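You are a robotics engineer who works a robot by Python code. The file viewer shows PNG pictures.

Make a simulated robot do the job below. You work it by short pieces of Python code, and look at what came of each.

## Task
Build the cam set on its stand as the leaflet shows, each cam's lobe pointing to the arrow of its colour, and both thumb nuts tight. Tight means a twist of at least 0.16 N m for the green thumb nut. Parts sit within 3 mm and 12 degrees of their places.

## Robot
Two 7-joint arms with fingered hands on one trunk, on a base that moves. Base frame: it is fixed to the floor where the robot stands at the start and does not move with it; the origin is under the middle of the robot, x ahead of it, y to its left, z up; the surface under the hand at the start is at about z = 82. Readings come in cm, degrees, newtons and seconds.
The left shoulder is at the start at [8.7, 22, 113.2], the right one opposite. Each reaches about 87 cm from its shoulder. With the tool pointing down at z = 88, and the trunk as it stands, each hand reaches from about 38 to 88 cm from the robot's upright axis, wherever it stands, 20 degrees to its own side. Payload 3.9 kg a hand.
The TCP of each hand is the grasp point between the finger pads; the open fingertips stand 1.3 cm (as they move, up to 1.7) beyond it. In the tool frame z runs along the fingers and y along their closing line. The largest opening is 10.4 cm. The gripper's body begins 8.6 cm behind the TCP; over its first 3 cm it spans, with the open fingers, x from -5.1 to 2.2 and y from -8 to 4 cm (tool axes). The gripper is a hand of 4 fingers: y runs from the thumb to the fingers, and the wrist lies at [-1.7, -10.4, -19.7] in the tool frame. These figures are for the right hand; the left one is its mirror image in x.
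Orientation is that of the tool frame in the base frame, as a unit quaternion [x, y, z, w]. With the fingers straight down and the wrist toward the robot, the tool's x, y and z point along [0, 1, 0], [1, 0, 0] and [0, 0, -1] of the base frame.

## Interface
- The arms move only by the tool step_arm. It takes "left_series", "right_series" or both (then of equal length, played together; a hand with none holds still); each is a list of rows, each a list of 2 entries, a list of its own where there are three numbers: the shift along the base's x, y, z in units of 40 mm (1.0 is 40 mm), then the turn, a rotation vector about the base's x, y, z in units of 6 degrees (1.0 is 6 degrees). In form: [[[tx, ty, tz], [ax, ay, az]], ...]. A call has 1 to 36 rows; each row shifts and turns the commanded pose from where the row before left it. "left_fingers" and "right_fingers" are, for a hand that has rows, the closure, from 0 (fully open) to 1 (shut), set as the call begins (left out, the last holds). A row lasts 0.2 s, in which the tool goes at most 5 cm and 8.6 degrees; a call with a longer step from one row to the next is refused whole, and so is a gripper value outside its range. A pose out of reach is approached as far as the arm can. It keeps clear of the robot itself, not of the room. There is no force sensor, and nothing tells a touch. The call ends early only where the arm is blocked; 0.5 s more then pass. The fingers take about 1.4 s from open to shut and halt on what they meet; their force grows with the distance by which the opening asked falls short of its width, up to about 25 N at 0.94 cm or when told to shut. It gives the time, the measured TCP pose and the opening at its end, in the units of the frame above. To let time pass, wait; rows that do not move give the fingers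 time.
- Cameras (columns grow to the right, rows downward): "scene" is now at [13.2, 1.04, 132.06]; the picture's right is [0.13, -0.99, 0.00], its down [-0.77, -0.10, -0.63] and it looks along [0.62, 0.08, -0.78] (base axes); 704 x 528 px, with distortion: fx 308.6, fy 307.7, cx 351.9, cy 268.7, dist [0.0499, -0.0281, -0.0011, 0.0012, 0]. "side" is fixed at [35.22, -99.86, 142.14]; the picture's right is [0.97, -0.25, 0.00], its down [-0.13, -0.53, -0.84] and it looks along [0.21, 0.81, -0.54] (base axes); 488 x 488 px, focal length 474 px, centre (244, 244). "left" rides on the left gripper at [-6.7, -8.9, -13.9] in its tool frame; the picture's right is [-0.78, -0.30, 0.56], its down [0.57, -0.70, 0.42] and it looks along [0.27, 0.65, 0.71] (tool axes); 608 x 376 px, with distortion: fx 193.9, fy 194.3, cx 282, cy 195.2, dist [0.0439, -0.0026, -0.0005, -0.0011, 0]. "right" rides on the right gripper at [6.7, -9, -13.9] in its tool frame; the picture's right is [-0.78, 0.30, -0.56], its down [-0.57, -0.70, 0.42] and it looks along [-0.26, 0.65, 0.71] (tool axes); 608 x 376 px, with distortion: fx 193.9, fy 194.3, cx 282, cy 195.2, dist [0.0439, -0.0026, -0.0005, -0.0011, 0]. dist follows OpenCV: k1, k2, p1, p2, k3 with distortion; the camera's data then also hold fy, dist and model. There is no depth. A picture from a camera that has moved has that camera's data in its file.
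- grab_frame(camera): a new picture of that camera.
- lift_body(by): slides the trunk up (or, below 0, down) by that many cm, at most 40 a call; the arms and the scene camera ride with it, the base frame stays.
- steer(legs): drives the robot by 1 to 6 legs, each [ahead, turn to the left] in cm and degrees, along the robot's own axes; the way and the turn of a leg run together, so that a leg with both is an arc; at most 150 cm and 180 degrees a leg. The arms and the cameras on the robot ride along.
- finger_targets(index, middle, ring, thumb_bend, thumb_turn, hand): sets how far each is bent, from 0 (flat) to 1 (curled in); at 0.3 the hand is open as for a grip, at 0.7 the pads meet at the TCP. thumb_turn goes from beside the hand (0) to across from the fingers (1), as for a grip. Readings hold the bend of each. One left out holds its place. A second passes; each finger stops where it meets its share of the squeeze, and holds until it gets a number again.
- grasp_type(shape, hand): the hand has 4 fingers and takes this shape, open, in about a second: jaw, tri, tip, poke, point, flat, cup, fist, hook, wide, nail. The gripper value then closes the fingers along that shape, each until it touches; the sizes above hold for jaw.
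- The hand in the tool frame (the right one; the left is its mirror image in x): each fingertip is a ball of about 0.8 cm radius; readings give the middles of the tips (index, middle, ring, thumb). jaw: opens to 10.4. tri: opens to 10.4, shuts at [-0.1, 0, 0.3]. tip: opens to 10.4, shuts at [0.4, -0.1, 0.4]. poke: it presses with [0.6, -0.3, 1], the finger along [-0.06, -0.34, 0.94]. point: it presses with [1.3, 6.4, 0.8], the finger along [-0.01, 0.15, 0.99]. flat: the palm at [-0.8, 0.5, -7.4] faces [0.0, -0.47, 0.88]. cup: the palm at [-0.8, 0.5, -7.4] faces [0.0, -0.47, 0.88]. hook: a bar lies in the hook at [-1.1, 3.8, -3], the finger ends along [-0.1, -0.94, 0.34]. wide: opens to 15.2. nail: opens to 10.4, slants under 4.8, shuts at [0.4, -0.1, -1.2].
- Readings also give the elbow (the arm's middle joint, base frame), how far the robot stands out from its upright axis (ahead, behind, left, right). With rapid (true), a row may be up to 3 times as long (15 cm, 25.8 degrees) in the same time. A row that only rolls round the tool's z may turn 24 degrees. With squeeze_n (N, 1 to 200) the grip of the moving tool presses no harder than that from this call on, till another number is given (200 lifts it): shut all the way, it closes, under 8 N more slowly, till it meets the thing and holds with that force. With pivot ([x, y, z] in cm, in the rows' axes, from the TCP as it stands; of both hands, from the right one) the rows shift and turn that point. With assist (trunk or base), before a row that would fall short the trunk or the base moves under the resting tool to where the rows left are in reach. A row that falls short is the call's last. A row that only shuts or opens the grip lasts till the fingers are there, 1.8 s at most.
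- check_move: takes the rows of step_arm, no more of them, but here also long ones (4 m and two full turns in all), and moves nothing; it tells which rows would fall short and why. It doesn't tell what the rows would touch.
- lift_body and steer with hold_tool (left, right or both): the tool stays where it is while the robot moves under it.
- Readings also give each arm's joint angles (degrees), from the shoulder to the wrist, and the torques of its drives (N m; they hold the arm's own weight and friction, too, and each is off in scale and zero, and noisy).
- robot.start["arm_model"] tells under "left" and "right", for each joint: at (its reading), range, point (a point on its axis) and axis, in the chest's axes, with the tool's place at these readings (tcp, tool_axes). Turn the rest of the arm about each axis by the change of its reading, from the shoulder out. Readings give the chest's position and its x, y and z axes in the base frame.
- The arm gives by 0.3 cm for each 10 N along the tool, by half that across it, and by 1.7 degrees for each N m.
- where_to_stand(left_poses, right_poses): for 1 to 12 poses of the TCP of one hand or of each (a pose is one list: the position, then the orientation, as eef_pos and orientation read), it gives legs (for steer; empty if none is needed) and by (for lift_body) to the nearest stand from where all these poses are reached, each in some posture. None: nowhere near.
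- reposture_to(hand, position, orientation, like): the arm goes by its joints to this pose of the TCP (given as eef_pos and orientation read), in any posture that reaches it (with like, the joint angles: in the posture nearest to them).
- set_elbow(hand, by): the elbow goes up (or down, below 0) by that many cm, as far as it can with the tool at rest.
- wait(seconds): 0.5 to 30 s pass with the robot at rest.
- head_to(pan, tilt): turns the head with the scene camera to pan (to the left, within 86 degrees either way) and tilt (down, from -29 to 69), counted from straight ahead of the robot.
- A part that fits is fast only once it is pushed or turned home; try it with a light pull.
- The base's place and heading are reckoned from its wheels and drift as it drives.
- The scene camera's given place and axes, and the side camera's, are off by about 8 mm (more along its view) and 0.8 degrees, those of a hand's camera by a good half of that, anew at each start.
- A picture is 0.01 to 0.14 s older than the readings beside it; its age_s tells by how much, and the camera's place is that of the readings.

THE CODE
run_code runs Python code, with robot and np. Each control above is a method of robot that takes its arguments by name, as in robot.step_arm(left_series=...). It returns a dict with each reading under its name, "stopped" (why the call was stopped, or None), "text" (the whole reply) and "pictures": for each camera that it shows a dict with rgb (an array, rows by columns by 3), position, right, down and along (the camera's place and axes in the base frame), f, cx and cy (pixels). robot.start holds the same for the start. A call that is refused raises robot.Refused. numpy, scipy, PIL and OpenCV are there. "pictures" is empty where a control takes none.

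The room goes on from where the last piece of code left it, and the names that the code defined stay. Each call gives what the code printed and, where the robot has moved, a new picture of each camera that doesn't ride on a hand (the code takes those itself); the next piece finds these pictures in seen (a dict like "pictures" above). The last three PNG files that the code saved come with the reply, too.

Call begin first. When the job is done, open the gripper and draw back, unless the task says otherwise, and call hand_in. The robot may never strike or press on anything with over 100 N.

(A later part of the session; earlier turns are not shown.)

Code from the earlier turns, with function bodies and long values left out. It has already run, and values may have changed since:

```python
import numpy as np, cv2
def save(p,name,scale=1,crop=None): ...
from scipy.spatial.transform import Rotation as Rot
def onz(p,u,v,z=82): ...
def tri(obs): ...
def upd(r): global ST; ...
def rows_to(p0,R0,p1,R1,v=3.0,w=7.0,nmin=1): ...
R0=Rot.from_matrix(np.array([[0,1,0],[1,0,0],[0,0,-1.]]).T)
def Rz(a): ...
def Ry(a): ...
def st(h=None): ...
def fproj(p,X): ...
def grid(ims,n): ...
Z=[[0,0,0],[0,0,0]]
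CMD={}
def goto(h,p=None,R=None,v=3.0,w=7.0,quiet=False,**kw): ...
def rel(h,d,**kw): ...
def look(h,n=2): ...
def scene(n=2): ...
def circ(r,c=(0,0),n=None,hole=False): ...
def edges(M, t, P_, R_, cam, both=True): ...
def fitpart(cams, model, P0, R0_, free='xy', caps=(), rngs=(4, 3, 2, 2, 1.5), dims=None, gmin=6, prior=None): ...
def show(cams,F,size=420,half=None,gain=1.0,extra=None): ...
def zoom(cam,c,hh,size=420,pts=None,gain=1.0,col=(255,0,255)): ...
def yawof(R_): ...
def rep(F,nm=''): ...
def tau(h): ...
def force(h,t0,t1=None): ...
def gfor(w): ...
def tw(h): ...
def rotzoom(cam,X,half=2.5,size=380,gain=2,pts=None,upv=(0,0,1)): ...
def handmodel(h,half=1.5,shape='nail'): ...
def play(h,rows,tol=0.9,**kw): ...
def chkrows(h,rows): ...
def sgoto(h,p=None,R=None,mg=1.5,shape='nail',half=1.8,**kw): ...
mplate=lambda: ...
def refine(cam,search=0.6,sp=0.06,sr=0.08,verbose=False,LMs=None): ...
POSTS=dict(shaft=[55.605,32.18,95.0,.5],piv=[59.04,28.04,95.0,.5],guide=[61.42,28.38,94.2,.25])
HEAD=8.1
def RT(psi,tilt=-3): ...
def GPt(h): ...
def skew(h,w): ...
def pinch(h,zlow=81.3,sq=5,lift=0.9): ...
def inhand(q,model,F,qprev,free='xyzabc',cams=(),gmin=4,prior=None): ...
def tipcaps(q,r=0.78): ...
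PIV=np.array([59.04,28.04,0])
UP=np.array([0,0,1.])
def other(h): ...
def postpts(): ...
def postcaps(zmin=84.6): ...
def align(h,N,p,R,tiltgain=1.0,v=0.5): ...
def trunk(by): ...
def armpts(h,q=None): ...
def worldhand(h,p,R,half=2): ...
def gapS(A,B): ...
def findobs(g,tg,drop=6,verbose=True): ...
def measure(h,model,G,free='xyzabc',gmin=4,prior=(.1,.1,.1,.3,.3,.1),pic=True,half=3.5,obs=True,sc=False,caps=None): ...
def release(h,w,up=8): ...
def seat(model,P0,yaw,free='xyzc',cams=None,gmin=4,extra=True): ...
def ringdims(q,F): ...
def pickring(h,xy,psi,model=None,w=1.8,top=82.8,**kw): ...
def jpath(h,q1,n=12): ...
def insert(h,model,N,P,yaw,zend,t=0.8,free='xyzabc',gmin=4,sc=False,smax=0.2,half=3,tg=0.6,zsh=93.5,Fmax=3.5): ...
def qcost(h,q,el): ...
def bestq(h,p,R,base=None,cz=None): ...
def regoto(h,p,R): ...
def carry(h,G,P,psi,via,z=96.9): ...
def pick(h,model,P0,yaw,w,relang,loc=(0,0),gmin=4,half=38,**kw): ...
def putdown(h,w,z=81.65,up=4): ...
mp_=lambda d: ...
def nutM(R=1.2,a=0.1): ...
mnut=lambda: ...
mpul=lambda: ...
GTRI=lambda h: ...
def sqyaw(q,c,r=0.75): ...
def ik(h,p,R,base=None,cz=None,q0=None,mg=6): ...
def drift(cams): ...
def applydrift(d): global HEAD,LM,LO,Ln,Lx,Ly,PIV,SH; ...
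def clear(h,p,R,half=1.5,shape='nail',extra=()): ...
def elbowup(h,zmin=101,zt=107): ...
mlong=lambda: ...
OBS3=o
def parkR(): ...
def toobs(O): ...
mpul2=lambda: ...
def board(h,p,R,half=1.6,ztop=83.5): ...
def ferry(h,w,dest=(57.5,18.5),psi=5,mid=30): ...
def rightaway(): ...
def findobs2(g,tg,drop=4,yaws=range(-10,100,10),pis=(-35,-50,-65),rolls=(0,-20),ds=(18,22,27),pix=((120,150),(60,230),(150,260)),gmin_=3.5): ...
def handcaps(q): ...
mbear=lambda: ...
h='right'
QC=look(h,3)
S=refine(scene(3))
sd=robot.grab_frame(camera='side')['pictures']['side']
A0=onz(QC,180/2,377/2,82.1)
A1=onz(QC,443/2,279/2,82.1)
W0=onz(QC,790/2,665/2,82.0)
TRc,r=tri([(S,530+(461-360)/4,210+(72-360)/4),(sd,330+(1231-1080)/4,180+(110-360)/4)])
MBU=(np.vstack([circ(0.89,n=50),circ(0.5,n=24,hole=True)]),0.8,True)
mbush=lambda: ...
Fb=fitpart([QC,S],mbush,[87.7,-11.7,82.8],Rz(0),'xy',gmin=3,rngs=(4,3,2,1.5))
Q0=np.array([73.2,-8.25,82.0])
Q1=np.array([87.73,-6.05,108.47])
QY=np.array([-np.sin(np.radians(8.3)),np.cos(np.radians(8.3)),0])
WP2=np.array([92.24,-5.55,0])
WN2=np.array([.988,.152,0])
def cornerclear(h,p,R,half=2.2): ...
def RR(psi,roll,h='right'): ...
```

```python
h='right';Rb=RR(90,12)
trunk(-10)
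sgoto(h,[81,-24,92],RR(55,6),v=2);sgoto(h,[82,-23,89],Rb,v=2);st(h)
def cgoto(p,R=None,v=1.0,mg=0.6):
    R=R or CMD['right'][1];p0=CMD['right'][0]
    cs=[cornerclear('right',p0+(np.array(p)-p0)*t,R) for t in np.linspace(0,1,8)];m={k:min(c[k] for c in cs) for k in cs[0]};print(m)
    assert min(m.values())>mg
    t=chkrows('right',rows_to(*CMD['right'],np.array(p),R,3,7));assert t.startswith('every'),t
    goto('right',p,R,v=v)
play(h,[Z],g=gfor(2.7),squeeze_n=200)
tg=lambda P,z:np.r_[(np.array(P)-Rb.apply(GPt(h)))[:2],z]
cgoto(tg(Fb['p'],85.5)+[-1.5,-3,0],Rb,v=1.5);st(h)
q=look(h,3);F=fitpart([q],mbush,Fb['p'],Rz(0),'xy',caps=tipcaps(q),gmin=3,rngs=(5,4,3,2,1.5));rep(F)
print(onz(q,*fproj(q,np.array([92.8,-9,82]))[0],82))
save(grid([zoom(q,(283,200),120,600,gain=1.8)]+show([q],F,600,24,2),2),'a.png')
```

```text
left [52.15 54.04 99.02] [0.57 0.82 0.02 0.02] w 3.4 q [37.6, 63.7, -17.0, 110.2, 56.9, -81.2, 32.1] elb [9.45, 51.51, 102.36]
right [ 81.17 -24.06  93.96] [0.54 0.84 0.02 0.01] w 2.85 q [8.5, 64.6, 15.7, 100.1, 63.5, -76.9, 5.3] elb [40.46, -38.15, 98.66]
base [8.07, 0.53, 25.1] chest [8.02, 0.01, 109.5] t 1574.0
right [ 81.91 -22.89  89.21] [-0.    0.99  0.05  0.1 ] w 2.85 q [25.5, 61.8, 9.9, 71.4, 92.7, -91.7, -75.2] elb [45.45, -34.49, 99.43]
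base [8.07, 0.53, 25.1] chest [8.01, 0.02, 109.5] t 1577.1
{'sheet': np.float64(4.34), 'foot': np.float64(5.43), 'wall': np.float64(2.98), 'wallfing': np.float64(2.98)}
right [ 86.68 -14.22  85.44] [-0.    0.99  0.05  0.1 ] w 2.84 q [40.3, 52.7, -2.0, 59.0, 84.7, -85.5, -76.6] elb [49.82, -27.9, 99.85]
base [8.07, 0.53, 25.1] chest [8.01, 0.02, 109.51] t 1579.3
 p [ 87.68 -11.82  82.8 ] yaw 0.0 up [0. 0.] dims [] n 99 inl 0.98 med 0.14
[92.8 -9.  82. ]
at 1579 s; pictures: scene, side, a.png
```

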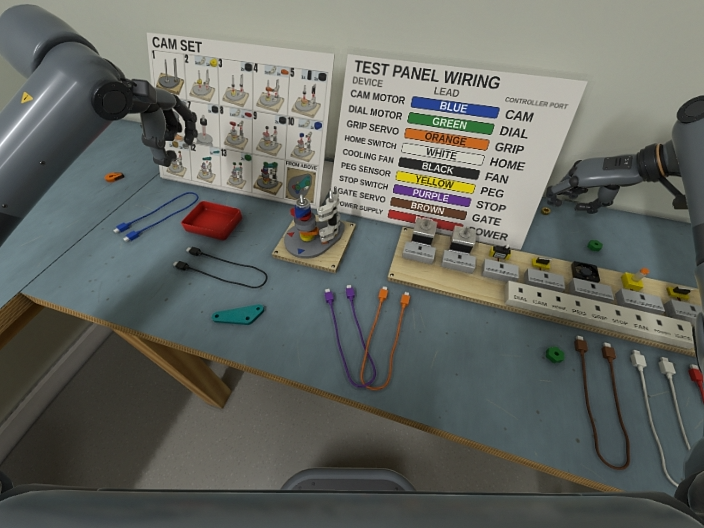

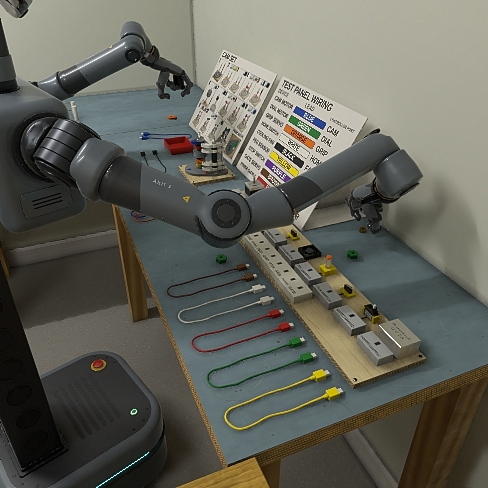

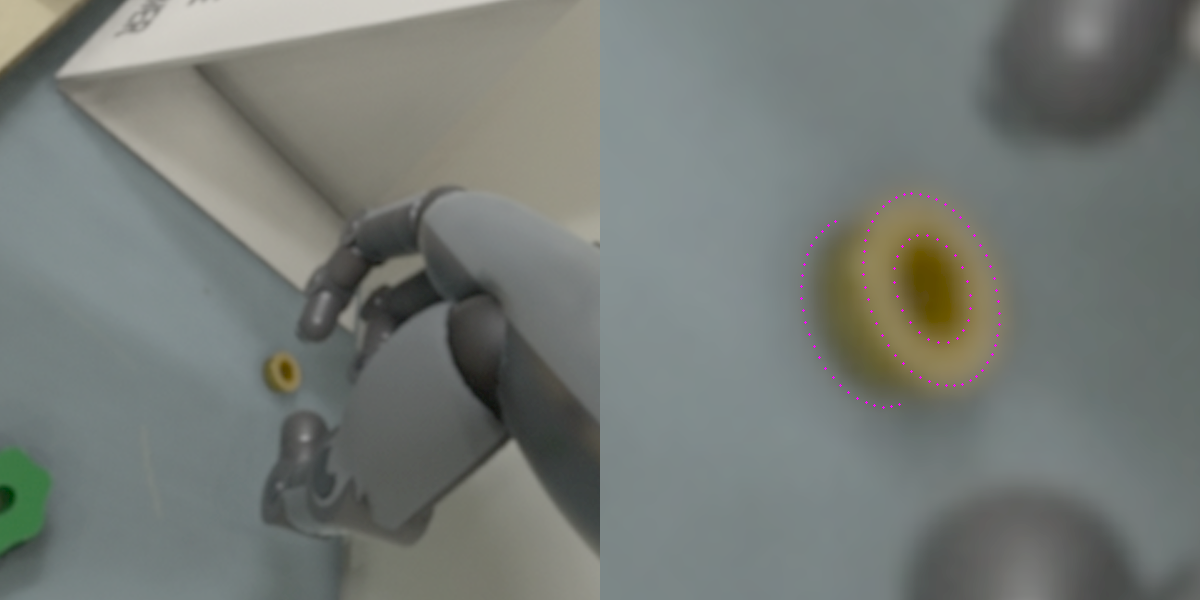

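```python
t0=tau(h)
cgoto(tg(F['p'],84.2),v=0.6);print(force(h,t0))
cgoto(tg(F['p'],82.7),v=0.5);print(force(h,t0))
for i in range(3):
    q=look(h,2);F=fitpart([q],mbush,F['p'],Rz(0),'xy',caps=tipcaps(q),gmin=3,rngs=(3,2,1.5));rep(F)
    e=(F['p']-q['tp']-q['tR'].apply(GPt(h)))*[1,1,0];print(e)
    if np.linalg.norm(e)<0.06 or i==2: break
    rel(h,e)
D=fitpart([q],lambda d:(np.vstack([circ(d[0],n=50),circ(d[2],n=24,hole=True)]),d[1],True),F['p'],Rz(0),'xy',caps=tipcaps(q),gmin=3,dims=(0.89,0.8,.5),rngs=(2,1.5));rep(D)
save(grid([zoom(q,(283,228),30,500,gain=1.8)]+show([q],D,500,24,2),2),'a.png');st(h)
```

```text
{'sheet': np.float64(4.21), 'foot': np.float64(2.87), 'wall': np.float64(1.01), 'wallfing': np.float64(1.01)}
[ 0.46 -2.09  0.82]
{'sheet': np.float64(4.71), 'foot': np.float64(1.57), 'wall': np.float64(1.01), 'wallfing': np.float64(1.01)}
[ 1.08 -0.59 -1.11]
 p [ 87.58 -11.89  82.8 ] yaw 0.0 up [0. 0.] dims [] n 90 inl 0.84 med 0.23
[ 0.06 -0.14 -0.  ]
 p [ 87.74 -11.87  82.8 ] yaw 0.0 up [0. 0.] dims [] n 95 inl 0.83 med 0.29
[ 0.02  0.01 -0.  ]
 p [ 87.73 -11.9   82.8 ] yaw 0.0 up [0. 0.] dims [0.89 0.73 0.45] n 97 inl 0.87 med 0.20
right [ 88.47 -11.59  82.63] [-0.    0.99  0.05  0.1 ] w 2.84 q [45.7, 48.3, -5.5, 50.0, 82.1, -82.2, -80.4] elb [51.08, -24.76, 100.12]
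base [8.07, 0.53, 25.1] chest [8.01, 0.01, 109.51] t 1582.4
at 1582 s; pictures: scene, side, a.png
```

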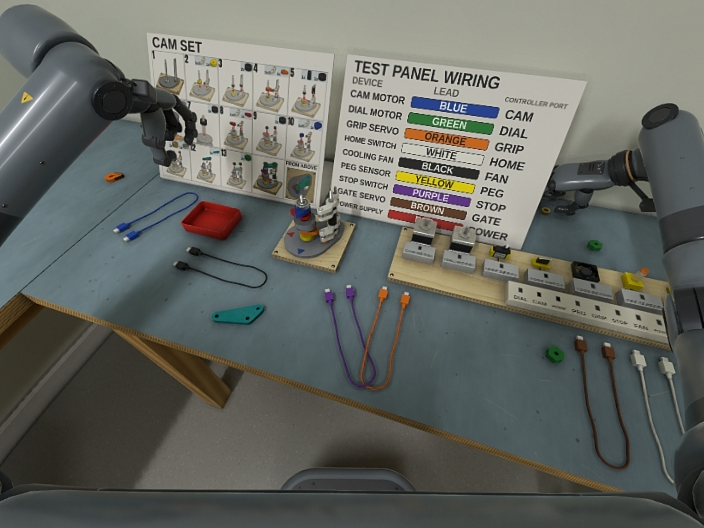

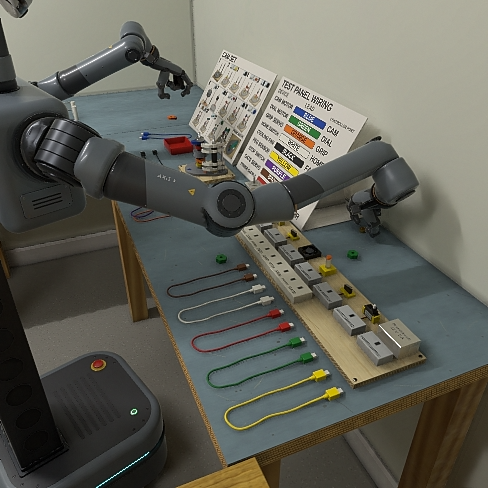

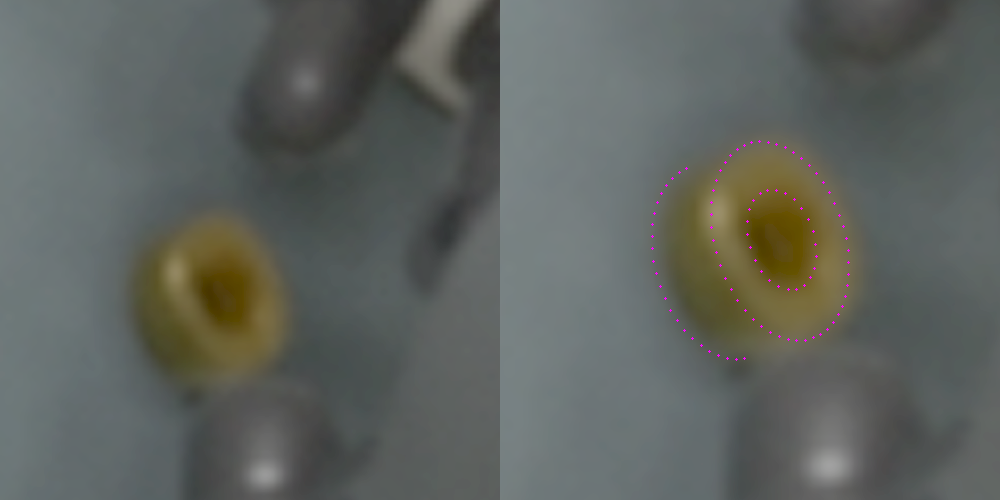

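```python
rel(h,[-0.1,0,0],v=.3)
q0,q1,q2=pinch(h,zlow=81.4)
G=inhand(q2,mbush,F,q0,'xy',gmin=3);rep(G);print(G['tpos'],q2['tips'][[0,3]].tolist())
save(grid([zoom(x,(285,228),24,380,gain=2) for x in(q0,q1,q2)]+show([q2],G,380,24,2),4),'a.png')
```

```text
touch [-0.9 -4.1  9.1] z 81.86
tip gap 2.98 2.98
 p [ 87.99 -12.01  83.19] yaw -0.0 up [ 0. -0.] dims [] n 62 inl 0.92 med 0.17
[ 0.09 -0.3  -1.02] [[0.81, 1.03, -1.24], [0.08, -1.85, -1.41]]
at 1589 s; pictures: scene, side, a.png
```

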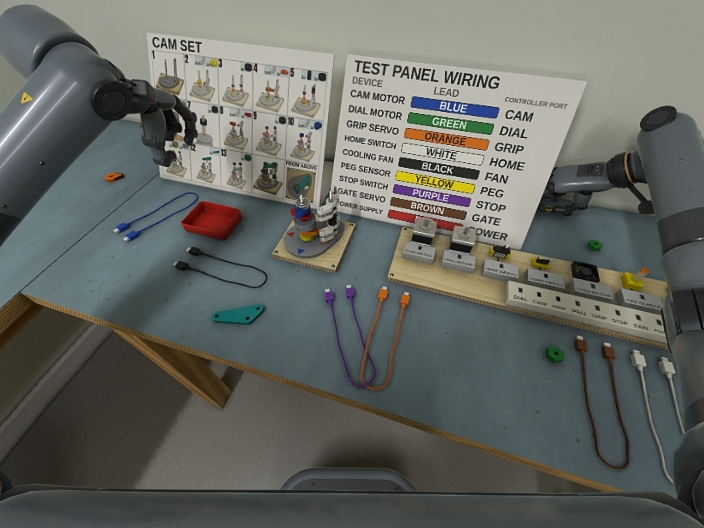

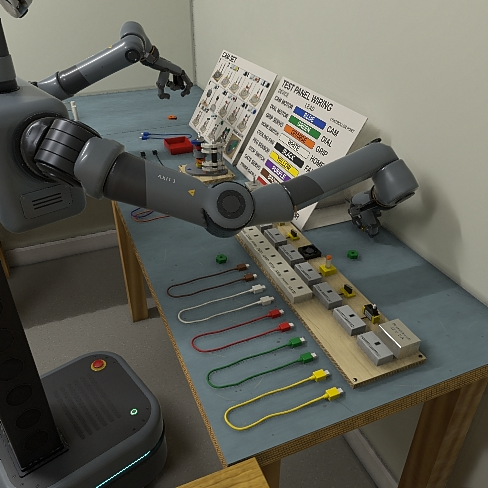

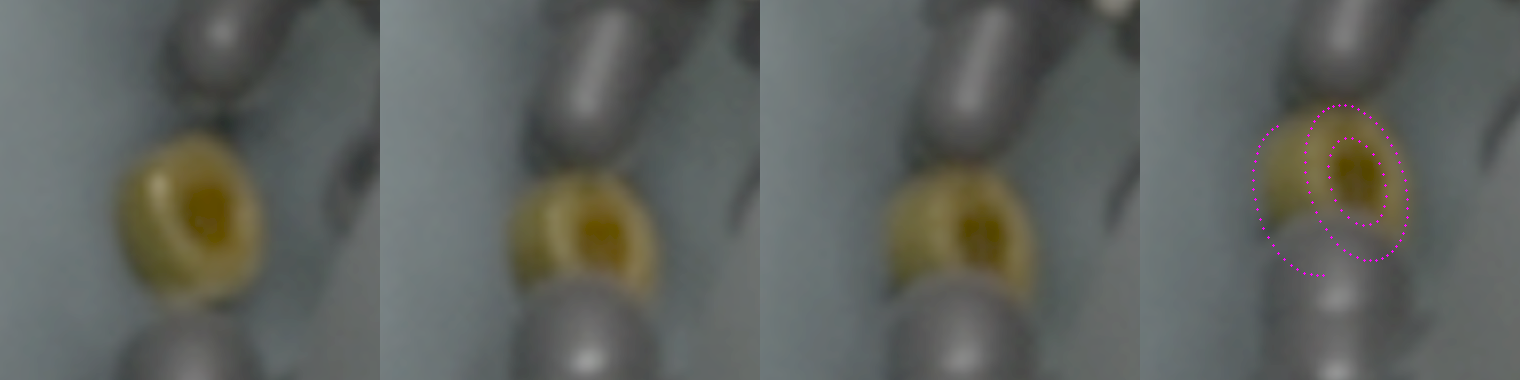

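```python
rel(h,[-0.4,-0.3,0.6],v=0.4);print(tw(h))
cgoto([86.5,-20,83.2],v=0.8);cgoto([85.5,-29,83.2],v=0.8);print(tw(h))
putdown(h,1.8,z=81.85,up=4)
q=look(h,2);F=fitpart([q],mbush,[85,-29.4,82.8],Rz(0),'xy',caps=tipcaps(q),gmin=3,rngs=(6,5,4,3,2,1.5));rep(F)
sgoto(h,[84.5,-29,88],RR(50,4),v=1.5);sgoto(h,[84.5,-29,88],RT(5),v=1.5);trunk(10)
G,q2=pickring(h,F['p'][:2],5,model=mbush)
```

```text
2.94
{'sheet': np.float64(5.01), 'foot': np.float64(1.96), 'wall': np.float64(1.52), 'wallfing': np.float64(1.52)}
{'sheet': np.float64(9.22), 'foot': np.float64(8.24), 'wall': np.float64(4.15), 'wallfing': np.float64(4.15)}
2.94
put [ 0.3 -0.3 -0.8] 2.94
 p [ 85.1  -29.31  82.8 ] yaw 0.0 up [0. 0.] dims [] n 98 inl 1.00 med 0.13
left [52.04 54.11 98.99] [0.57 0.82 0.02 0.02] w 3.4 q [27.3, 60.6, -21.0, 110.2, 47.8, -70.8, 32.8] elb [7.09, 50.35, 108.04]
right [ 84.51 -28.91  87.97] [0.68 0.74 0.02 0.02] w 2.81 q [4.8, 57.4, 2.4, 87.4, 43.5, -57.4, 21.3] elb [38.37, -37.17, 104.23]
base [8.07, 0.53, 25.1] chest [7.99, -0.07, 119.45] t 1606.7
hover p [ 85.14 -29.27  82.8 ] yaw 0.0 up [0. 0.] dims [] n 98 inl 0.95 med 0.13
centred [-0.02  0.   -0.  ] p [ 85.16 -29.27  82.8 ] yaw 0.0 up [0. 0.] dims [] n 96 inl 0.92 med 0.15
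ring R,t [0.88 0.84]
touch [-3.3 -1.3  7.2] z 81.64
tip gap 2.96 2.96
 p [ 84.98 -29.27  83.41] yaw 0.0 up [0. 0.] dims [] n 55 inl 0.69 med 0.20
[ 0.36 -0.31 -1.18] [[0.76, 1.1, -1.23], [-0.06, -1.74, -1.43]]
at 1616 s; pictures: scene, side, a.png
```

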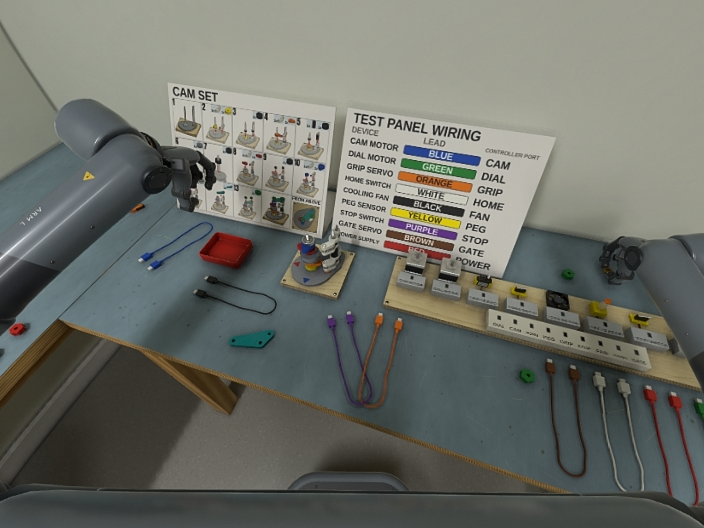

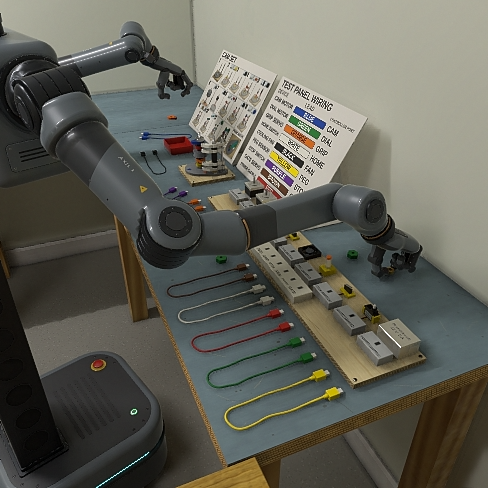

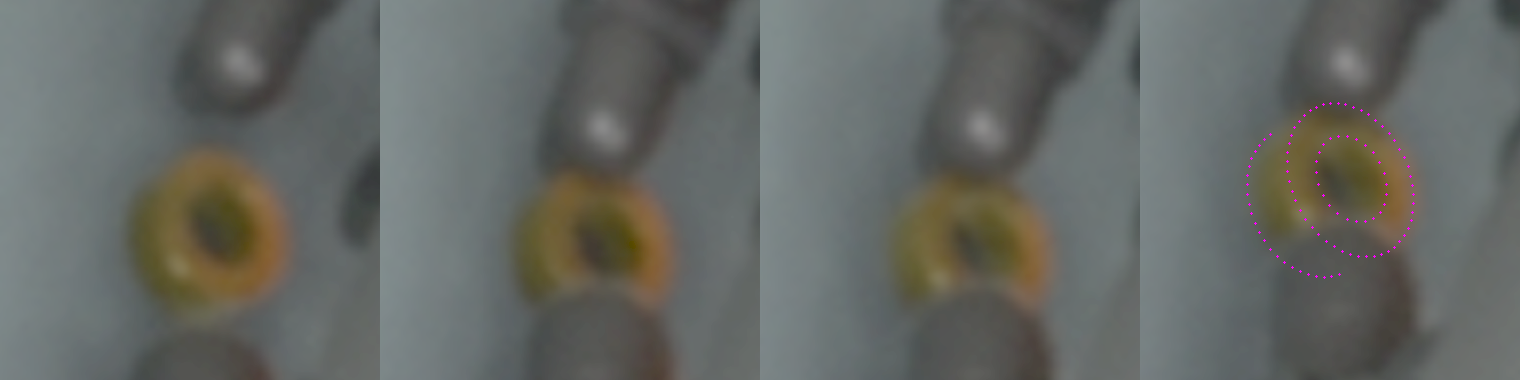

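```python
rel(h,[-0.5,0,2],v=0.6);upd(robot.wait(seconds=0.5));print(tw(h));assert tw(h)>2.75
sgoto(h,[82,-28,90.5],v=1.2)
ferry(h,1.8,mid=10)
putdown(h,1.8)
q=look(h);Fo=fitpart([q],mbush,[57.2,18.8,82.8],Rz(0),'xy',caps=tipcaps(q),gmin=3,rngs=(8,6,4,3,2,1.5));rep(Fo)
rightaway()
h='left';sgoto(h,[52,30,103],RT(5),v=2.5);sgoto(h,[56,18,100],RT(10),v=2.5);sgoto(h,[57,18.2,88],RT(10),v=2.5);st(h)
G,q2=pickring(h,Fo['p'][:2],10,model=mbush)
```

```text
2.96
2.96 [-18.0, 50.8, 5.0, 129.5, 27.3, -69.8, 39.5] [28.69, -39.77, 102.17]
2.96 [10.5, 34.5, -38.8, 128.2, -1.0, -90.7, 59.9] [37.15, -27.16, 96.07]
elbow right [37.15, -27.16, 96.07] -> [44.03, -30.81, 103.87] [-0.08  0.03  0.09]
right [57.4  18.67 84.95] [0.67 0.74 0.02 0.02] w 1.08 q [34.8, 30.2, -62.8, 110.1, 4.5, -96.5, 90.2] elb [45.36, -18.73, 99.45]
base [8.07, 0.53, 25.1] chest [7.99, 0.02, 119.82] t 1629.4
2.86
put [0.3 0.1 0.2] 2.87
 p [57.04 18.88 82.8 ] yaw 0.0 up [0. 0.] dims [] n 98 inl 0.95 med 0.15
elbow right [45.33, -18.39, 99.67] -> [50.02, -18.91, 105.53] [0.04 0.05 0.11]
right [ 73.01  -6.08 103.02] [0.45 0.87 0.19 0.1 ] w 2.82 q [17.1, 113.6, -43.5, 122.1, -15.8, -11.8, 120.6] elb [37.4, -40.9, 129.89]
base [8.07, 0.53, 25.1] chest [8.03, 0.07, 119.74] t 1640.6
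left [57.   18.02 88.13] [0.64 0.77 0.02 0.01] w 3.43 q [41.4, 30.4, -64.7, 112.5, 14.1, -79.4, 65.9] elb [19.85, 40.98, 101.63]
base [8.07, 0.53, 25.1] chest [8.05, -0.03, 119.78] t 1646.1
hover p [57.08 18.76 82.8 ] yaw 0.0 up [0. 0.] dims [] n 97 inl 0.85 med 0.11
centred [ 0.05 -0.01 -0.  ] p [57.18 18.85 82.8 ] yaw 0.0 up [0. 0.] dims [] n 82 inl 0.95 med 0.12
ring R,t [0.88 0.96]
touch [2.6 0.5 3.2] z 81.56
tip gap 2.91 2.91
 p [57.47 18.65 83.51] yaw 0.0 up [-0. -0.] dims [] n 41 inl 0.54 med 0.39
[-0.75  0.12 -1.24] [[-0.77, 1.11, -1.12], [-0.08, -1.7, -1.47]]
at 1657 s; pictures: scene, side, a.png
```

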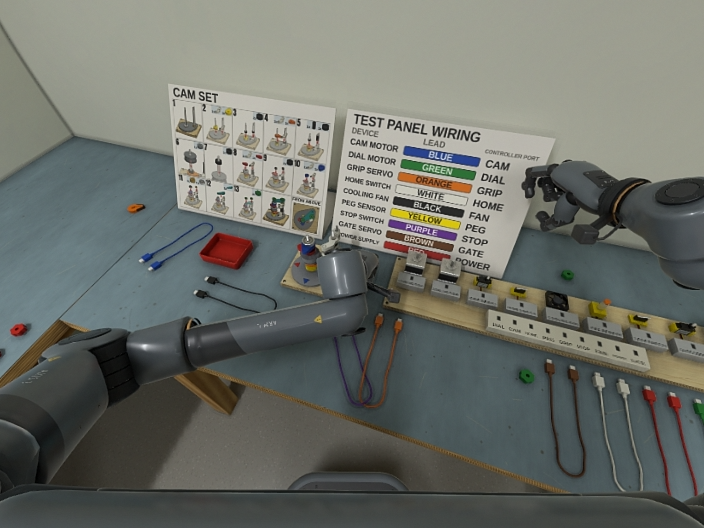

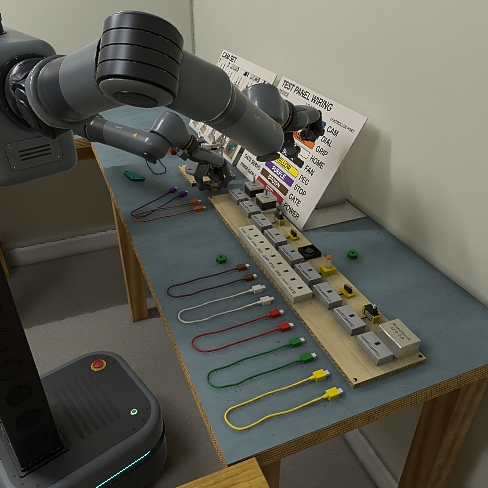

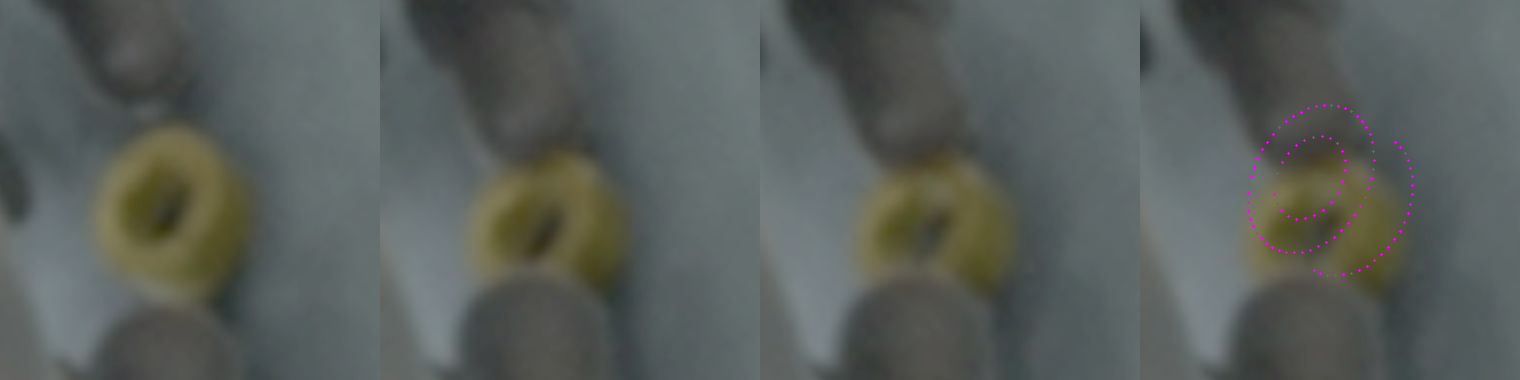

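```python
P0=q2['tp']+q2['tR'].apply([-.35,-.2,-1.1]);G=fitpart([q2],mbush,P0,Rz(0),'xy',caps=tipcaps(q2),gmin=3,rngs=(2,1.5));rep(G)
G['tpos']=q2['tR'].inv().apply(G['p']-q2['tp']);G['tR']=q2['tR'].inv();print(G['tpos'])
rel('left',[0,0,3.5],v=0.8);print(tw('left'))
carry('left',G,PIV,-69,[([53,15,88],-15),([52,14,89],-62),([53,20,97],-69)])
toobs(OBS3)
N=measure('left',mbush,G,'xyzab',3,half=2.5)
```

```text
p [57.01 18.91 83.35] yaw 0.0 up [0. 0.] dims [] n 45 inl 0.73 med 0.16
[-0.42 -0.3  -1.11]
2.87
[64.0, 46.1, -55.4, 89.4, 105.2, -67.3, -46.9] [23.02, 47.04, 114.85] 2.97
lm[6, 52] p [58.91 28.16 96.7 ] yaw -79.2 up [-0.03  0.12] dims [] n 126 inl 0.52 med 0.48
   tpos [-0.5  -0.55 -0.95] cmd err [-0.02  0.07 -0.05] gap 2.97
at 1671 s; pictures: scene, side, a.png
```

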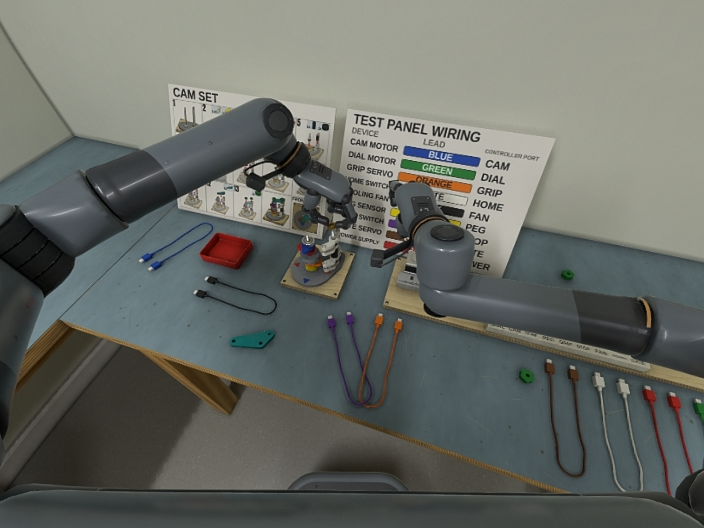

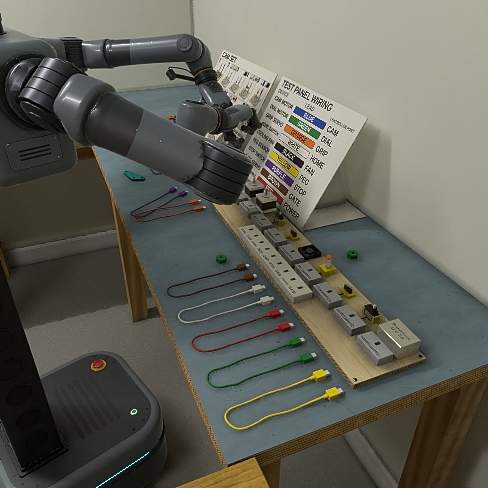

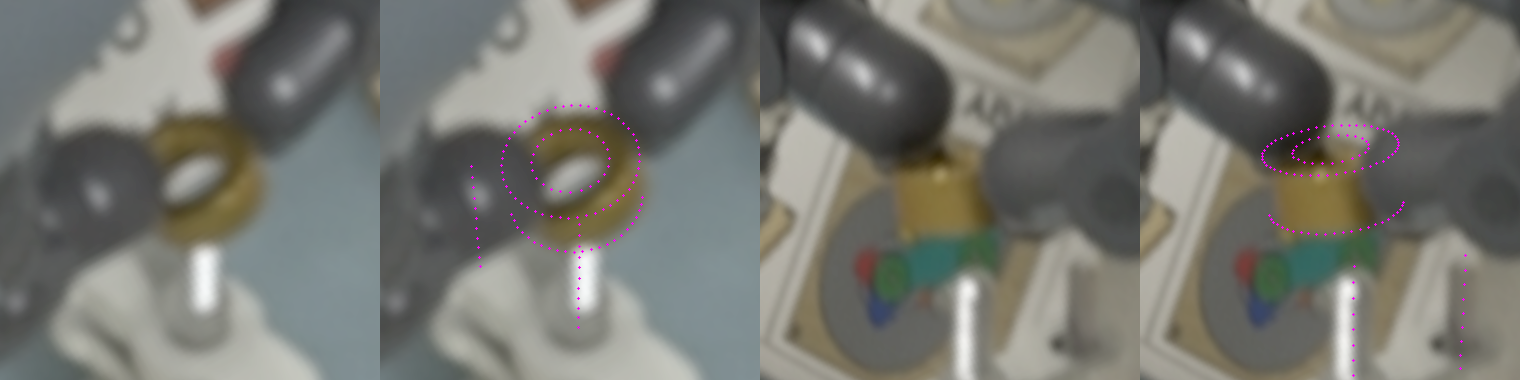

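```python
def multifit(cams,model,P0,R0_,caps,n=24,sp=0.2,sr=0.2,free='xyzab',gmin=2,seed=0):
    rg=np.random.default_rng(seed);res=[]
    for i in range(n):
        P=P0+rg.normal(0,sp,3)*(i>0);R=Rot.from_rotvec(np.r_[rg.normal(0,sr,2),0]*(i>0))*R0_
        Fi=fitpart(cams,model,P,R,free,caps=caps,gmin=gmin,rngs=(2,1.5,1.5));res.append((Fi['inl']*Fi['n'],Fi))
    res.sort(key=lambda t:-t[0]);return [r[1] for r in res]
q=refine(look('left',5));o=refine(look('right',5));print(tw('left'),q['tips'][[0,3]])
P0=q['tp']+q['tR'].apply([-.35,-.3,-1.0])
rs=multifit([q,o],mbush,P0,Rz(0),tipcaps(q)+postcaps(),n=30)
for Fi in rs[:6]: rep(Fi);print('    ',q['tR'].inv().apply(Fi['p']-q['tp']))
Fi=rs[0];ims=[]
for c in(q,o): ims+=[rotzoom(c,P0-.4*UP,1.8,380,1.5),rotzoom(c,P0-.4*UP,1.8,380,1.5,pts=np.vstack([Fi['p']+Fi['R'].apply(edges(Fi['M'],Fi['t'],Fi['p'],Fi['R'],c)[0]),postpts()]))]
save(grid(ims,4),'a.png')
```

```text
2.97 [[-0.79  1.08 -1.09]
 [-0.03 -1.78 -1.31]]
 p [59.06 28.1  96.58] yaw -0.4 up [0.12 0.15] dims [] n 127 inl 0.62 med 0.33
     [-0.38 -0.45 -0.83]
 p [59.01 28.18 96.61] yaw -1.2 up [0.06 0.19] dims [] n 128 inl 0.59 med 0.38
     [-0.4  -0.54 -0.86]
 p [58.97 28.14 96.7 ] yaw -0.2 up [0.11 0.06] dims [] n 126 inl 0.57 med 0.37
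     [-0.45 -0.51 -0.95]
 p [59.29 28.41 97.1 ] yaw -2.6 up [0.21 0.4 ] dims [] n 112 inl 0.64 med 0.27
     [-0.06 -0.64 -1.36]
 p [58.99 28.15 96.67] yaw -1.1 up [0.11 0.09] dims [] n 124 inl 0.57 med 0.38
     [-0.44 -0.51 -0.92]
 p [58.83 28.11 96.84] yaw 0.0 up [-0.04 -0.21] dims [] n 127 inl 0.56 med 0.41
     [-0.6  -0.53 -1.09]
at 1671 s; pictures: a.png
```

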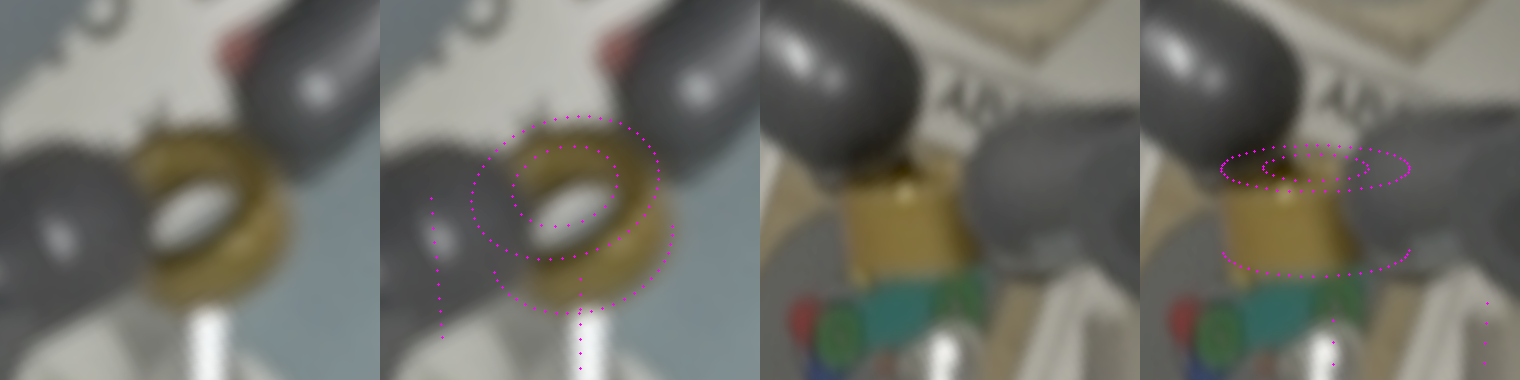

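```python
def mmeasure(h,model,N,n=14,half=1.8,sp=.1,sr=.1):
    q=refine(look(h,4));o=refine(look(other(h),4));P0=q['tp']+q['tR'].apply(N['tpos']);R_=q['tR']*N['tR']
    rs=multifit([q,o],model,P0,R_,tipcaps(q)+postcaps(),n=n,sp=sp,sr=sr)
    for Fi in rs[:3]: rep(Fi)
    Fi=rs[0];Fi['tpos']=q['tR'].inv().apply(Fi['p']-q['tp']);Fi['tR']=q['tR'].inv()*Fi['R'];Fi['q']=q;print(Fi['tpos'],tw(h));ims=[]
    for c in(q,o): ims+=[rotzoom(c,P0-.6*UP,half,380,1.5),rotzoom(c,P0-.6*UP,half,380,1.5,pts=np.vstack([Fi['p']+Fi['R'].apply(edges(Fi['M'],Fi['t'],Fi['p'],Fi['R'],c)[0]),postpts()]))]
    save(grid(ims,4),'a.png');return Fi
N=rs[0];N['q']=q;N['tpos']=q['tR'].inv().apply(N['p']-q['tp']);N['tR']=q['tR'].inv()*N['R']
align('left',N,PIV+96.15*UP,Rz(yawof(N['R'])),0.7,v=0.3);print(clear('left',*CMD['left']))
N=mmeasure('left',mbush,N)
```

```text
{'leaf': 11.69, 'shaft': 2.34, 'piv': 1.1, 'guide': 2.88, 'low': 95.79, 'wall': 23.05}
 p [59.17 27.92 96.14] yaw -0.8 up [0.05 0.23] dims [] n 138 inl 0.66 med 0.30
 p [59.17 27.9  96.14] yaw -0.8 up [0.05 0.21] dims [] n 138 inl 0.66 med 0.32
 p [59.18 27.92 96.13] yaw -1.4 up [0.06 0.26] dims [] n 141 inl 0.62 med 0.31
[-0.34 -0.51 -0.75] 2.97
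at 1672 s; pictures: scene, side, a.png
```

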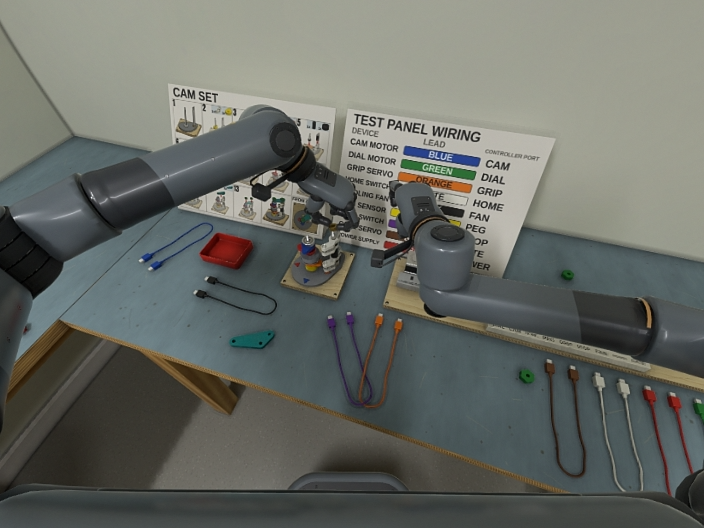

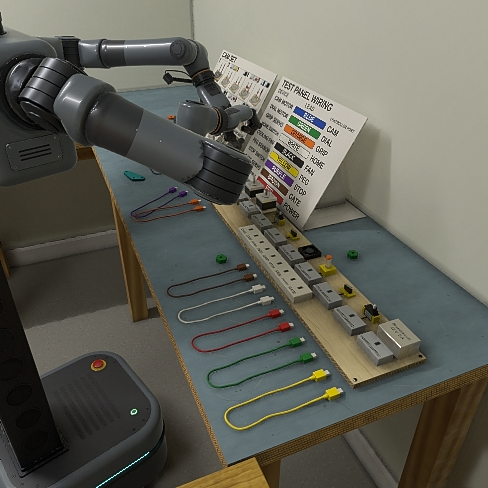

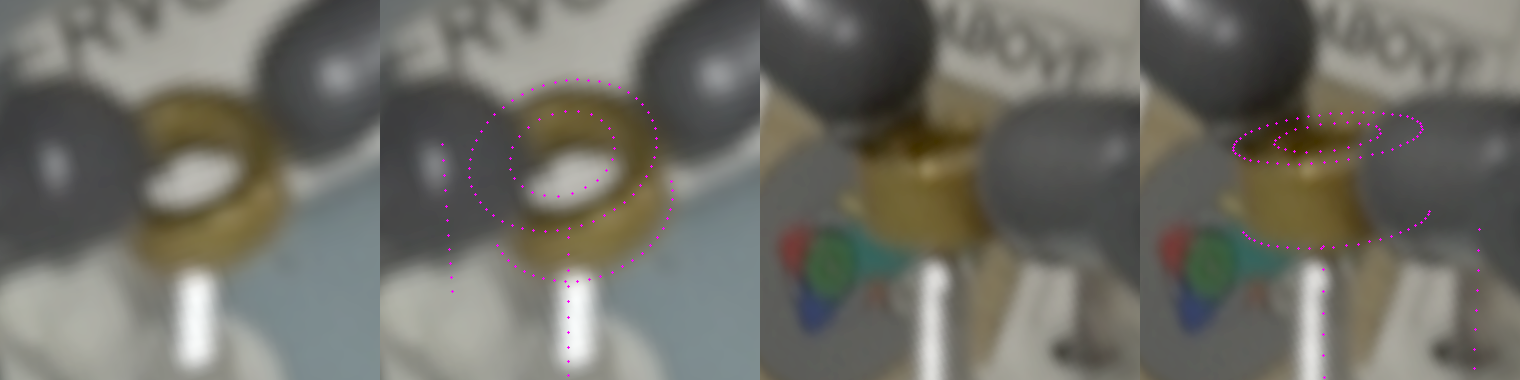

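```python
rel('left',[-0.1,0.07,-0.15],v=0.2,quiet=True)
qa=look('left',2);t0=tau('left');ims=[]
def patchdiff(a,b,c=(283,229),r=14):
    A=a['rgb'][c[1]-r:c[1]+r,c[0]-r:c[0]+r].astype(float);B=b['rgb'][c[1]-r:c[1]+r,c[0]-r:c[0]+r].astype(float)
    f=lambda X:np.clip((X[...,0]-X[...,2])/(X.sum(2)+30)-0.06,0,0.1)
    def cen(w): return np.array([(w.sum(0)*np.arange(2*r)).sum(),(w.sum(1)*np.arange(2*r)).sum()])/w.sum()
    return cen(f(B))-cen(f(A))
z=96.0
for i in range(6):
    rel('left',[0,0,-0.22],quiet=True);z-=.22;qb=look('left',2);Fo=force('left',t0);d=patchdiff(qa,qb);print(round(z,2),Fo.round(1),d.round(2),tw('left'))
    if Fo[2]>3.5 or np.linalg.norm(d)>1.6: break
N=mmeasure('left',mbush,N)
```

```text
95.78 [-0.4 -0.4 -0. ] [0.05 0.04] 2.97
95.56 [-0.3 -0.3 -0.1] [0.09 0.16] 2.97
95.34 [ 0.5 -0.4 -1.6] [-0.03  0.26] 2.97
95.12 [ 0.3 -0.4 -0.7] [0.31 0.13] 2.97
94.9 [-0.7 -0.1  0.4] [0.87 0.12] 2.97
94.68 [ 0.3 -0.4 -0.4] [1.42 0.1 ] 2.97
 p [59.06 27.99 94.57] yaw -1.0 up [0.05 0.31] dims [] n 106 inl 0.73 med 0.24
 p [59.04 28.   94.58] yaw -0.7 up [0.05 0.28] dims [] n 111 inl 0.68 med 0.26
 p [58.99 28.   94.65] yaw -0.7 up [0.03 0.22] dims [] n 112 inl 0.65 med 0.32
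[-0.29 -0.45 -0.64] 2.97
at 1676 s; pictures: scene, side, a.png
```

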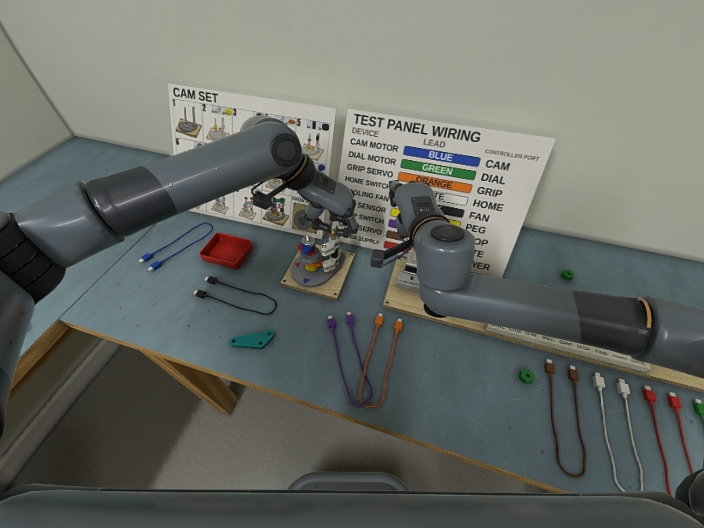

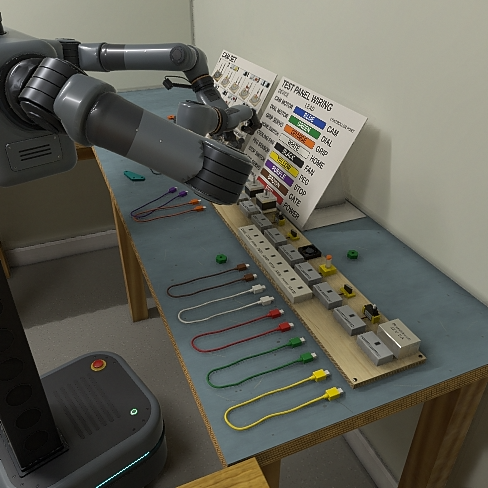

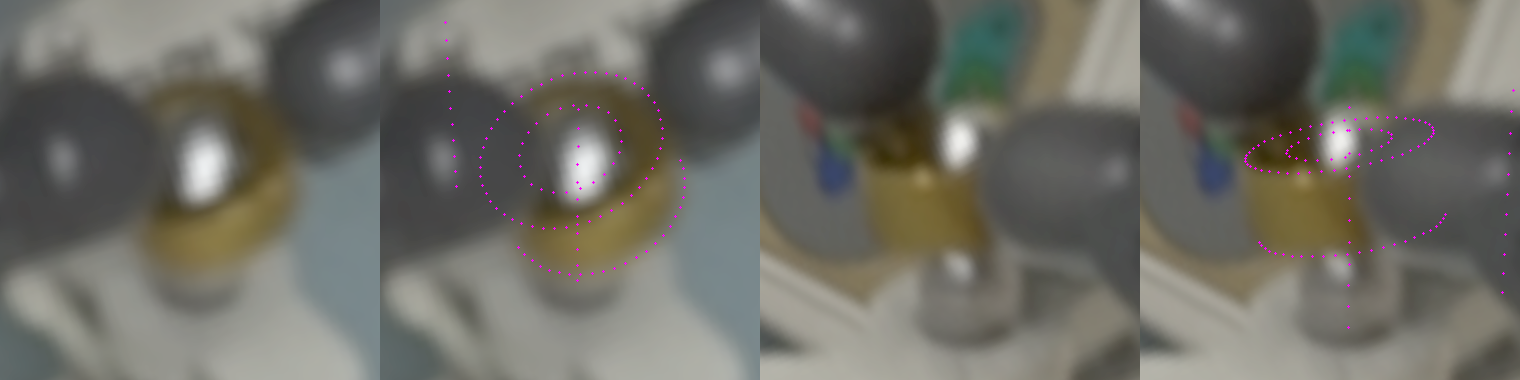

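```python
rel('left',[0,0,-0.3],v=0.15,quiet=True);print(force('left',t0))
release('left',1.8,7)
sgoto('left',CMD['left'][0],RT(-69),v=1)
F=seat(mbush,PIV+93.4*UP,0,'xyzab',gmin=3)
o=refine(look('right',5));save(grid([rotzoom(o,np.array([57.6,29.8,93.3]),4.5,700,1.5)],1),'b.png')
```

```text
[ 0.44 -0.61 -1.3 ]
open 4.41
seat p [59.25 27.97 93.17] yaw -0.4 up [0.06 0.2 ] dims [] n 253 inl 0.45 med 0.57
at 1681 s; pictures: scene, side, a.png, b.png
```

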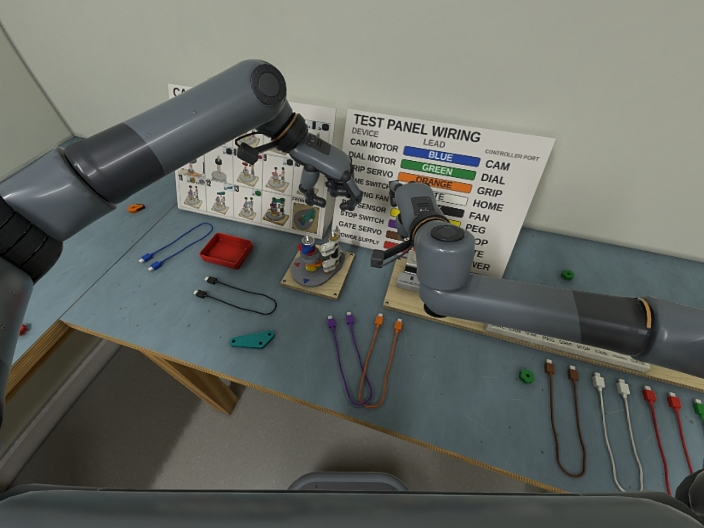

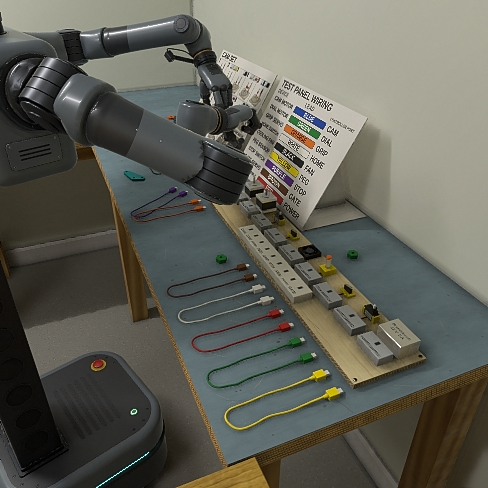

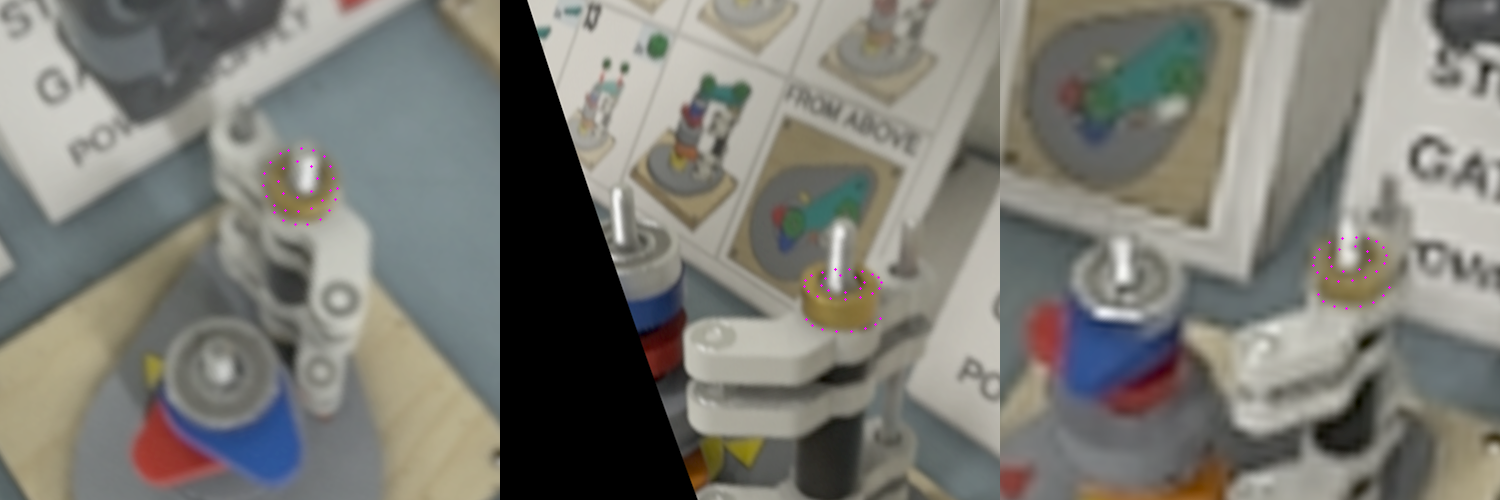

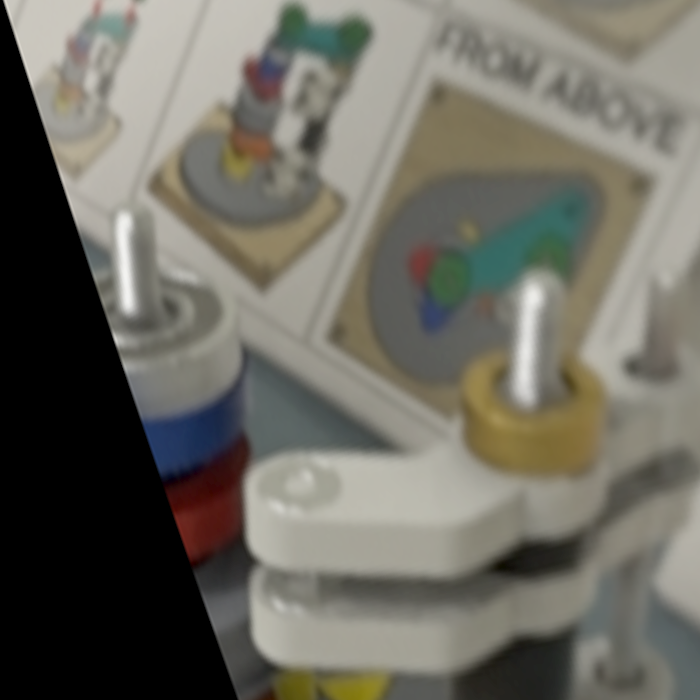

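```python
M,t,b=mplate();print(t,b,len(M))
hl=M[M[:,4]>0];out=M[M[:,4]==0]
from scipy.cluster.vq import kmeans2
cen,lab=kmeans2(hl[:,:2],np.array([[0,0],[2.4,0],[-2.8,4.6]]));print(cen,[np.linalg.norm(hl[lab==i,:2]-cen[i],axis=1).mean() for i in range(3)])
print([Rz(-HEAD).apply(np.r_[np.array(POSTS[k][:2])-PIV[:2],0])[:2] for k in POSTS])
im=np.full((600,600,3),255,np.uint8)
for x,y in M[:,:2]: cv2.circle(im,(int(300+x*50),int(420-y*50)),2,(0,120,120),-1)
for i in range(-5,6): cv2.line(im,(300+i*50,0),(300+i*50,600),(220,220,220));cv2.line(im,(0,420-i*50),(600,420-i*50),(220,220,220))
save(im,'a.png')
# centre of area
P_=out[:,:2];x,y=P_[:,0],P_[:,1];cr=x*np.roll(y,-1)-np.roll(x,-1)*y;print('centroid',((x+np.roll(x,-1))*cr).sum()/(3*cr.sum()),((y+np.roll(y,-1))*cr).sum()/(3*cr.sum()))
```

```text
0.6 True 264
[[-0.   -0.  ]
 [ 2.4  -0.  ]
 [-2.8   4.55]] [np.float64(0.33), np.float64(0.27999999999999997), np.float64(0.32999999999999996)]
[array([-2.82,  4.58]), array([0., 0.]), array([2.4, 0. ])]
centroid -0.32864473463697624 1.8217549886834339
at 1681 s; pictures: a.png
```

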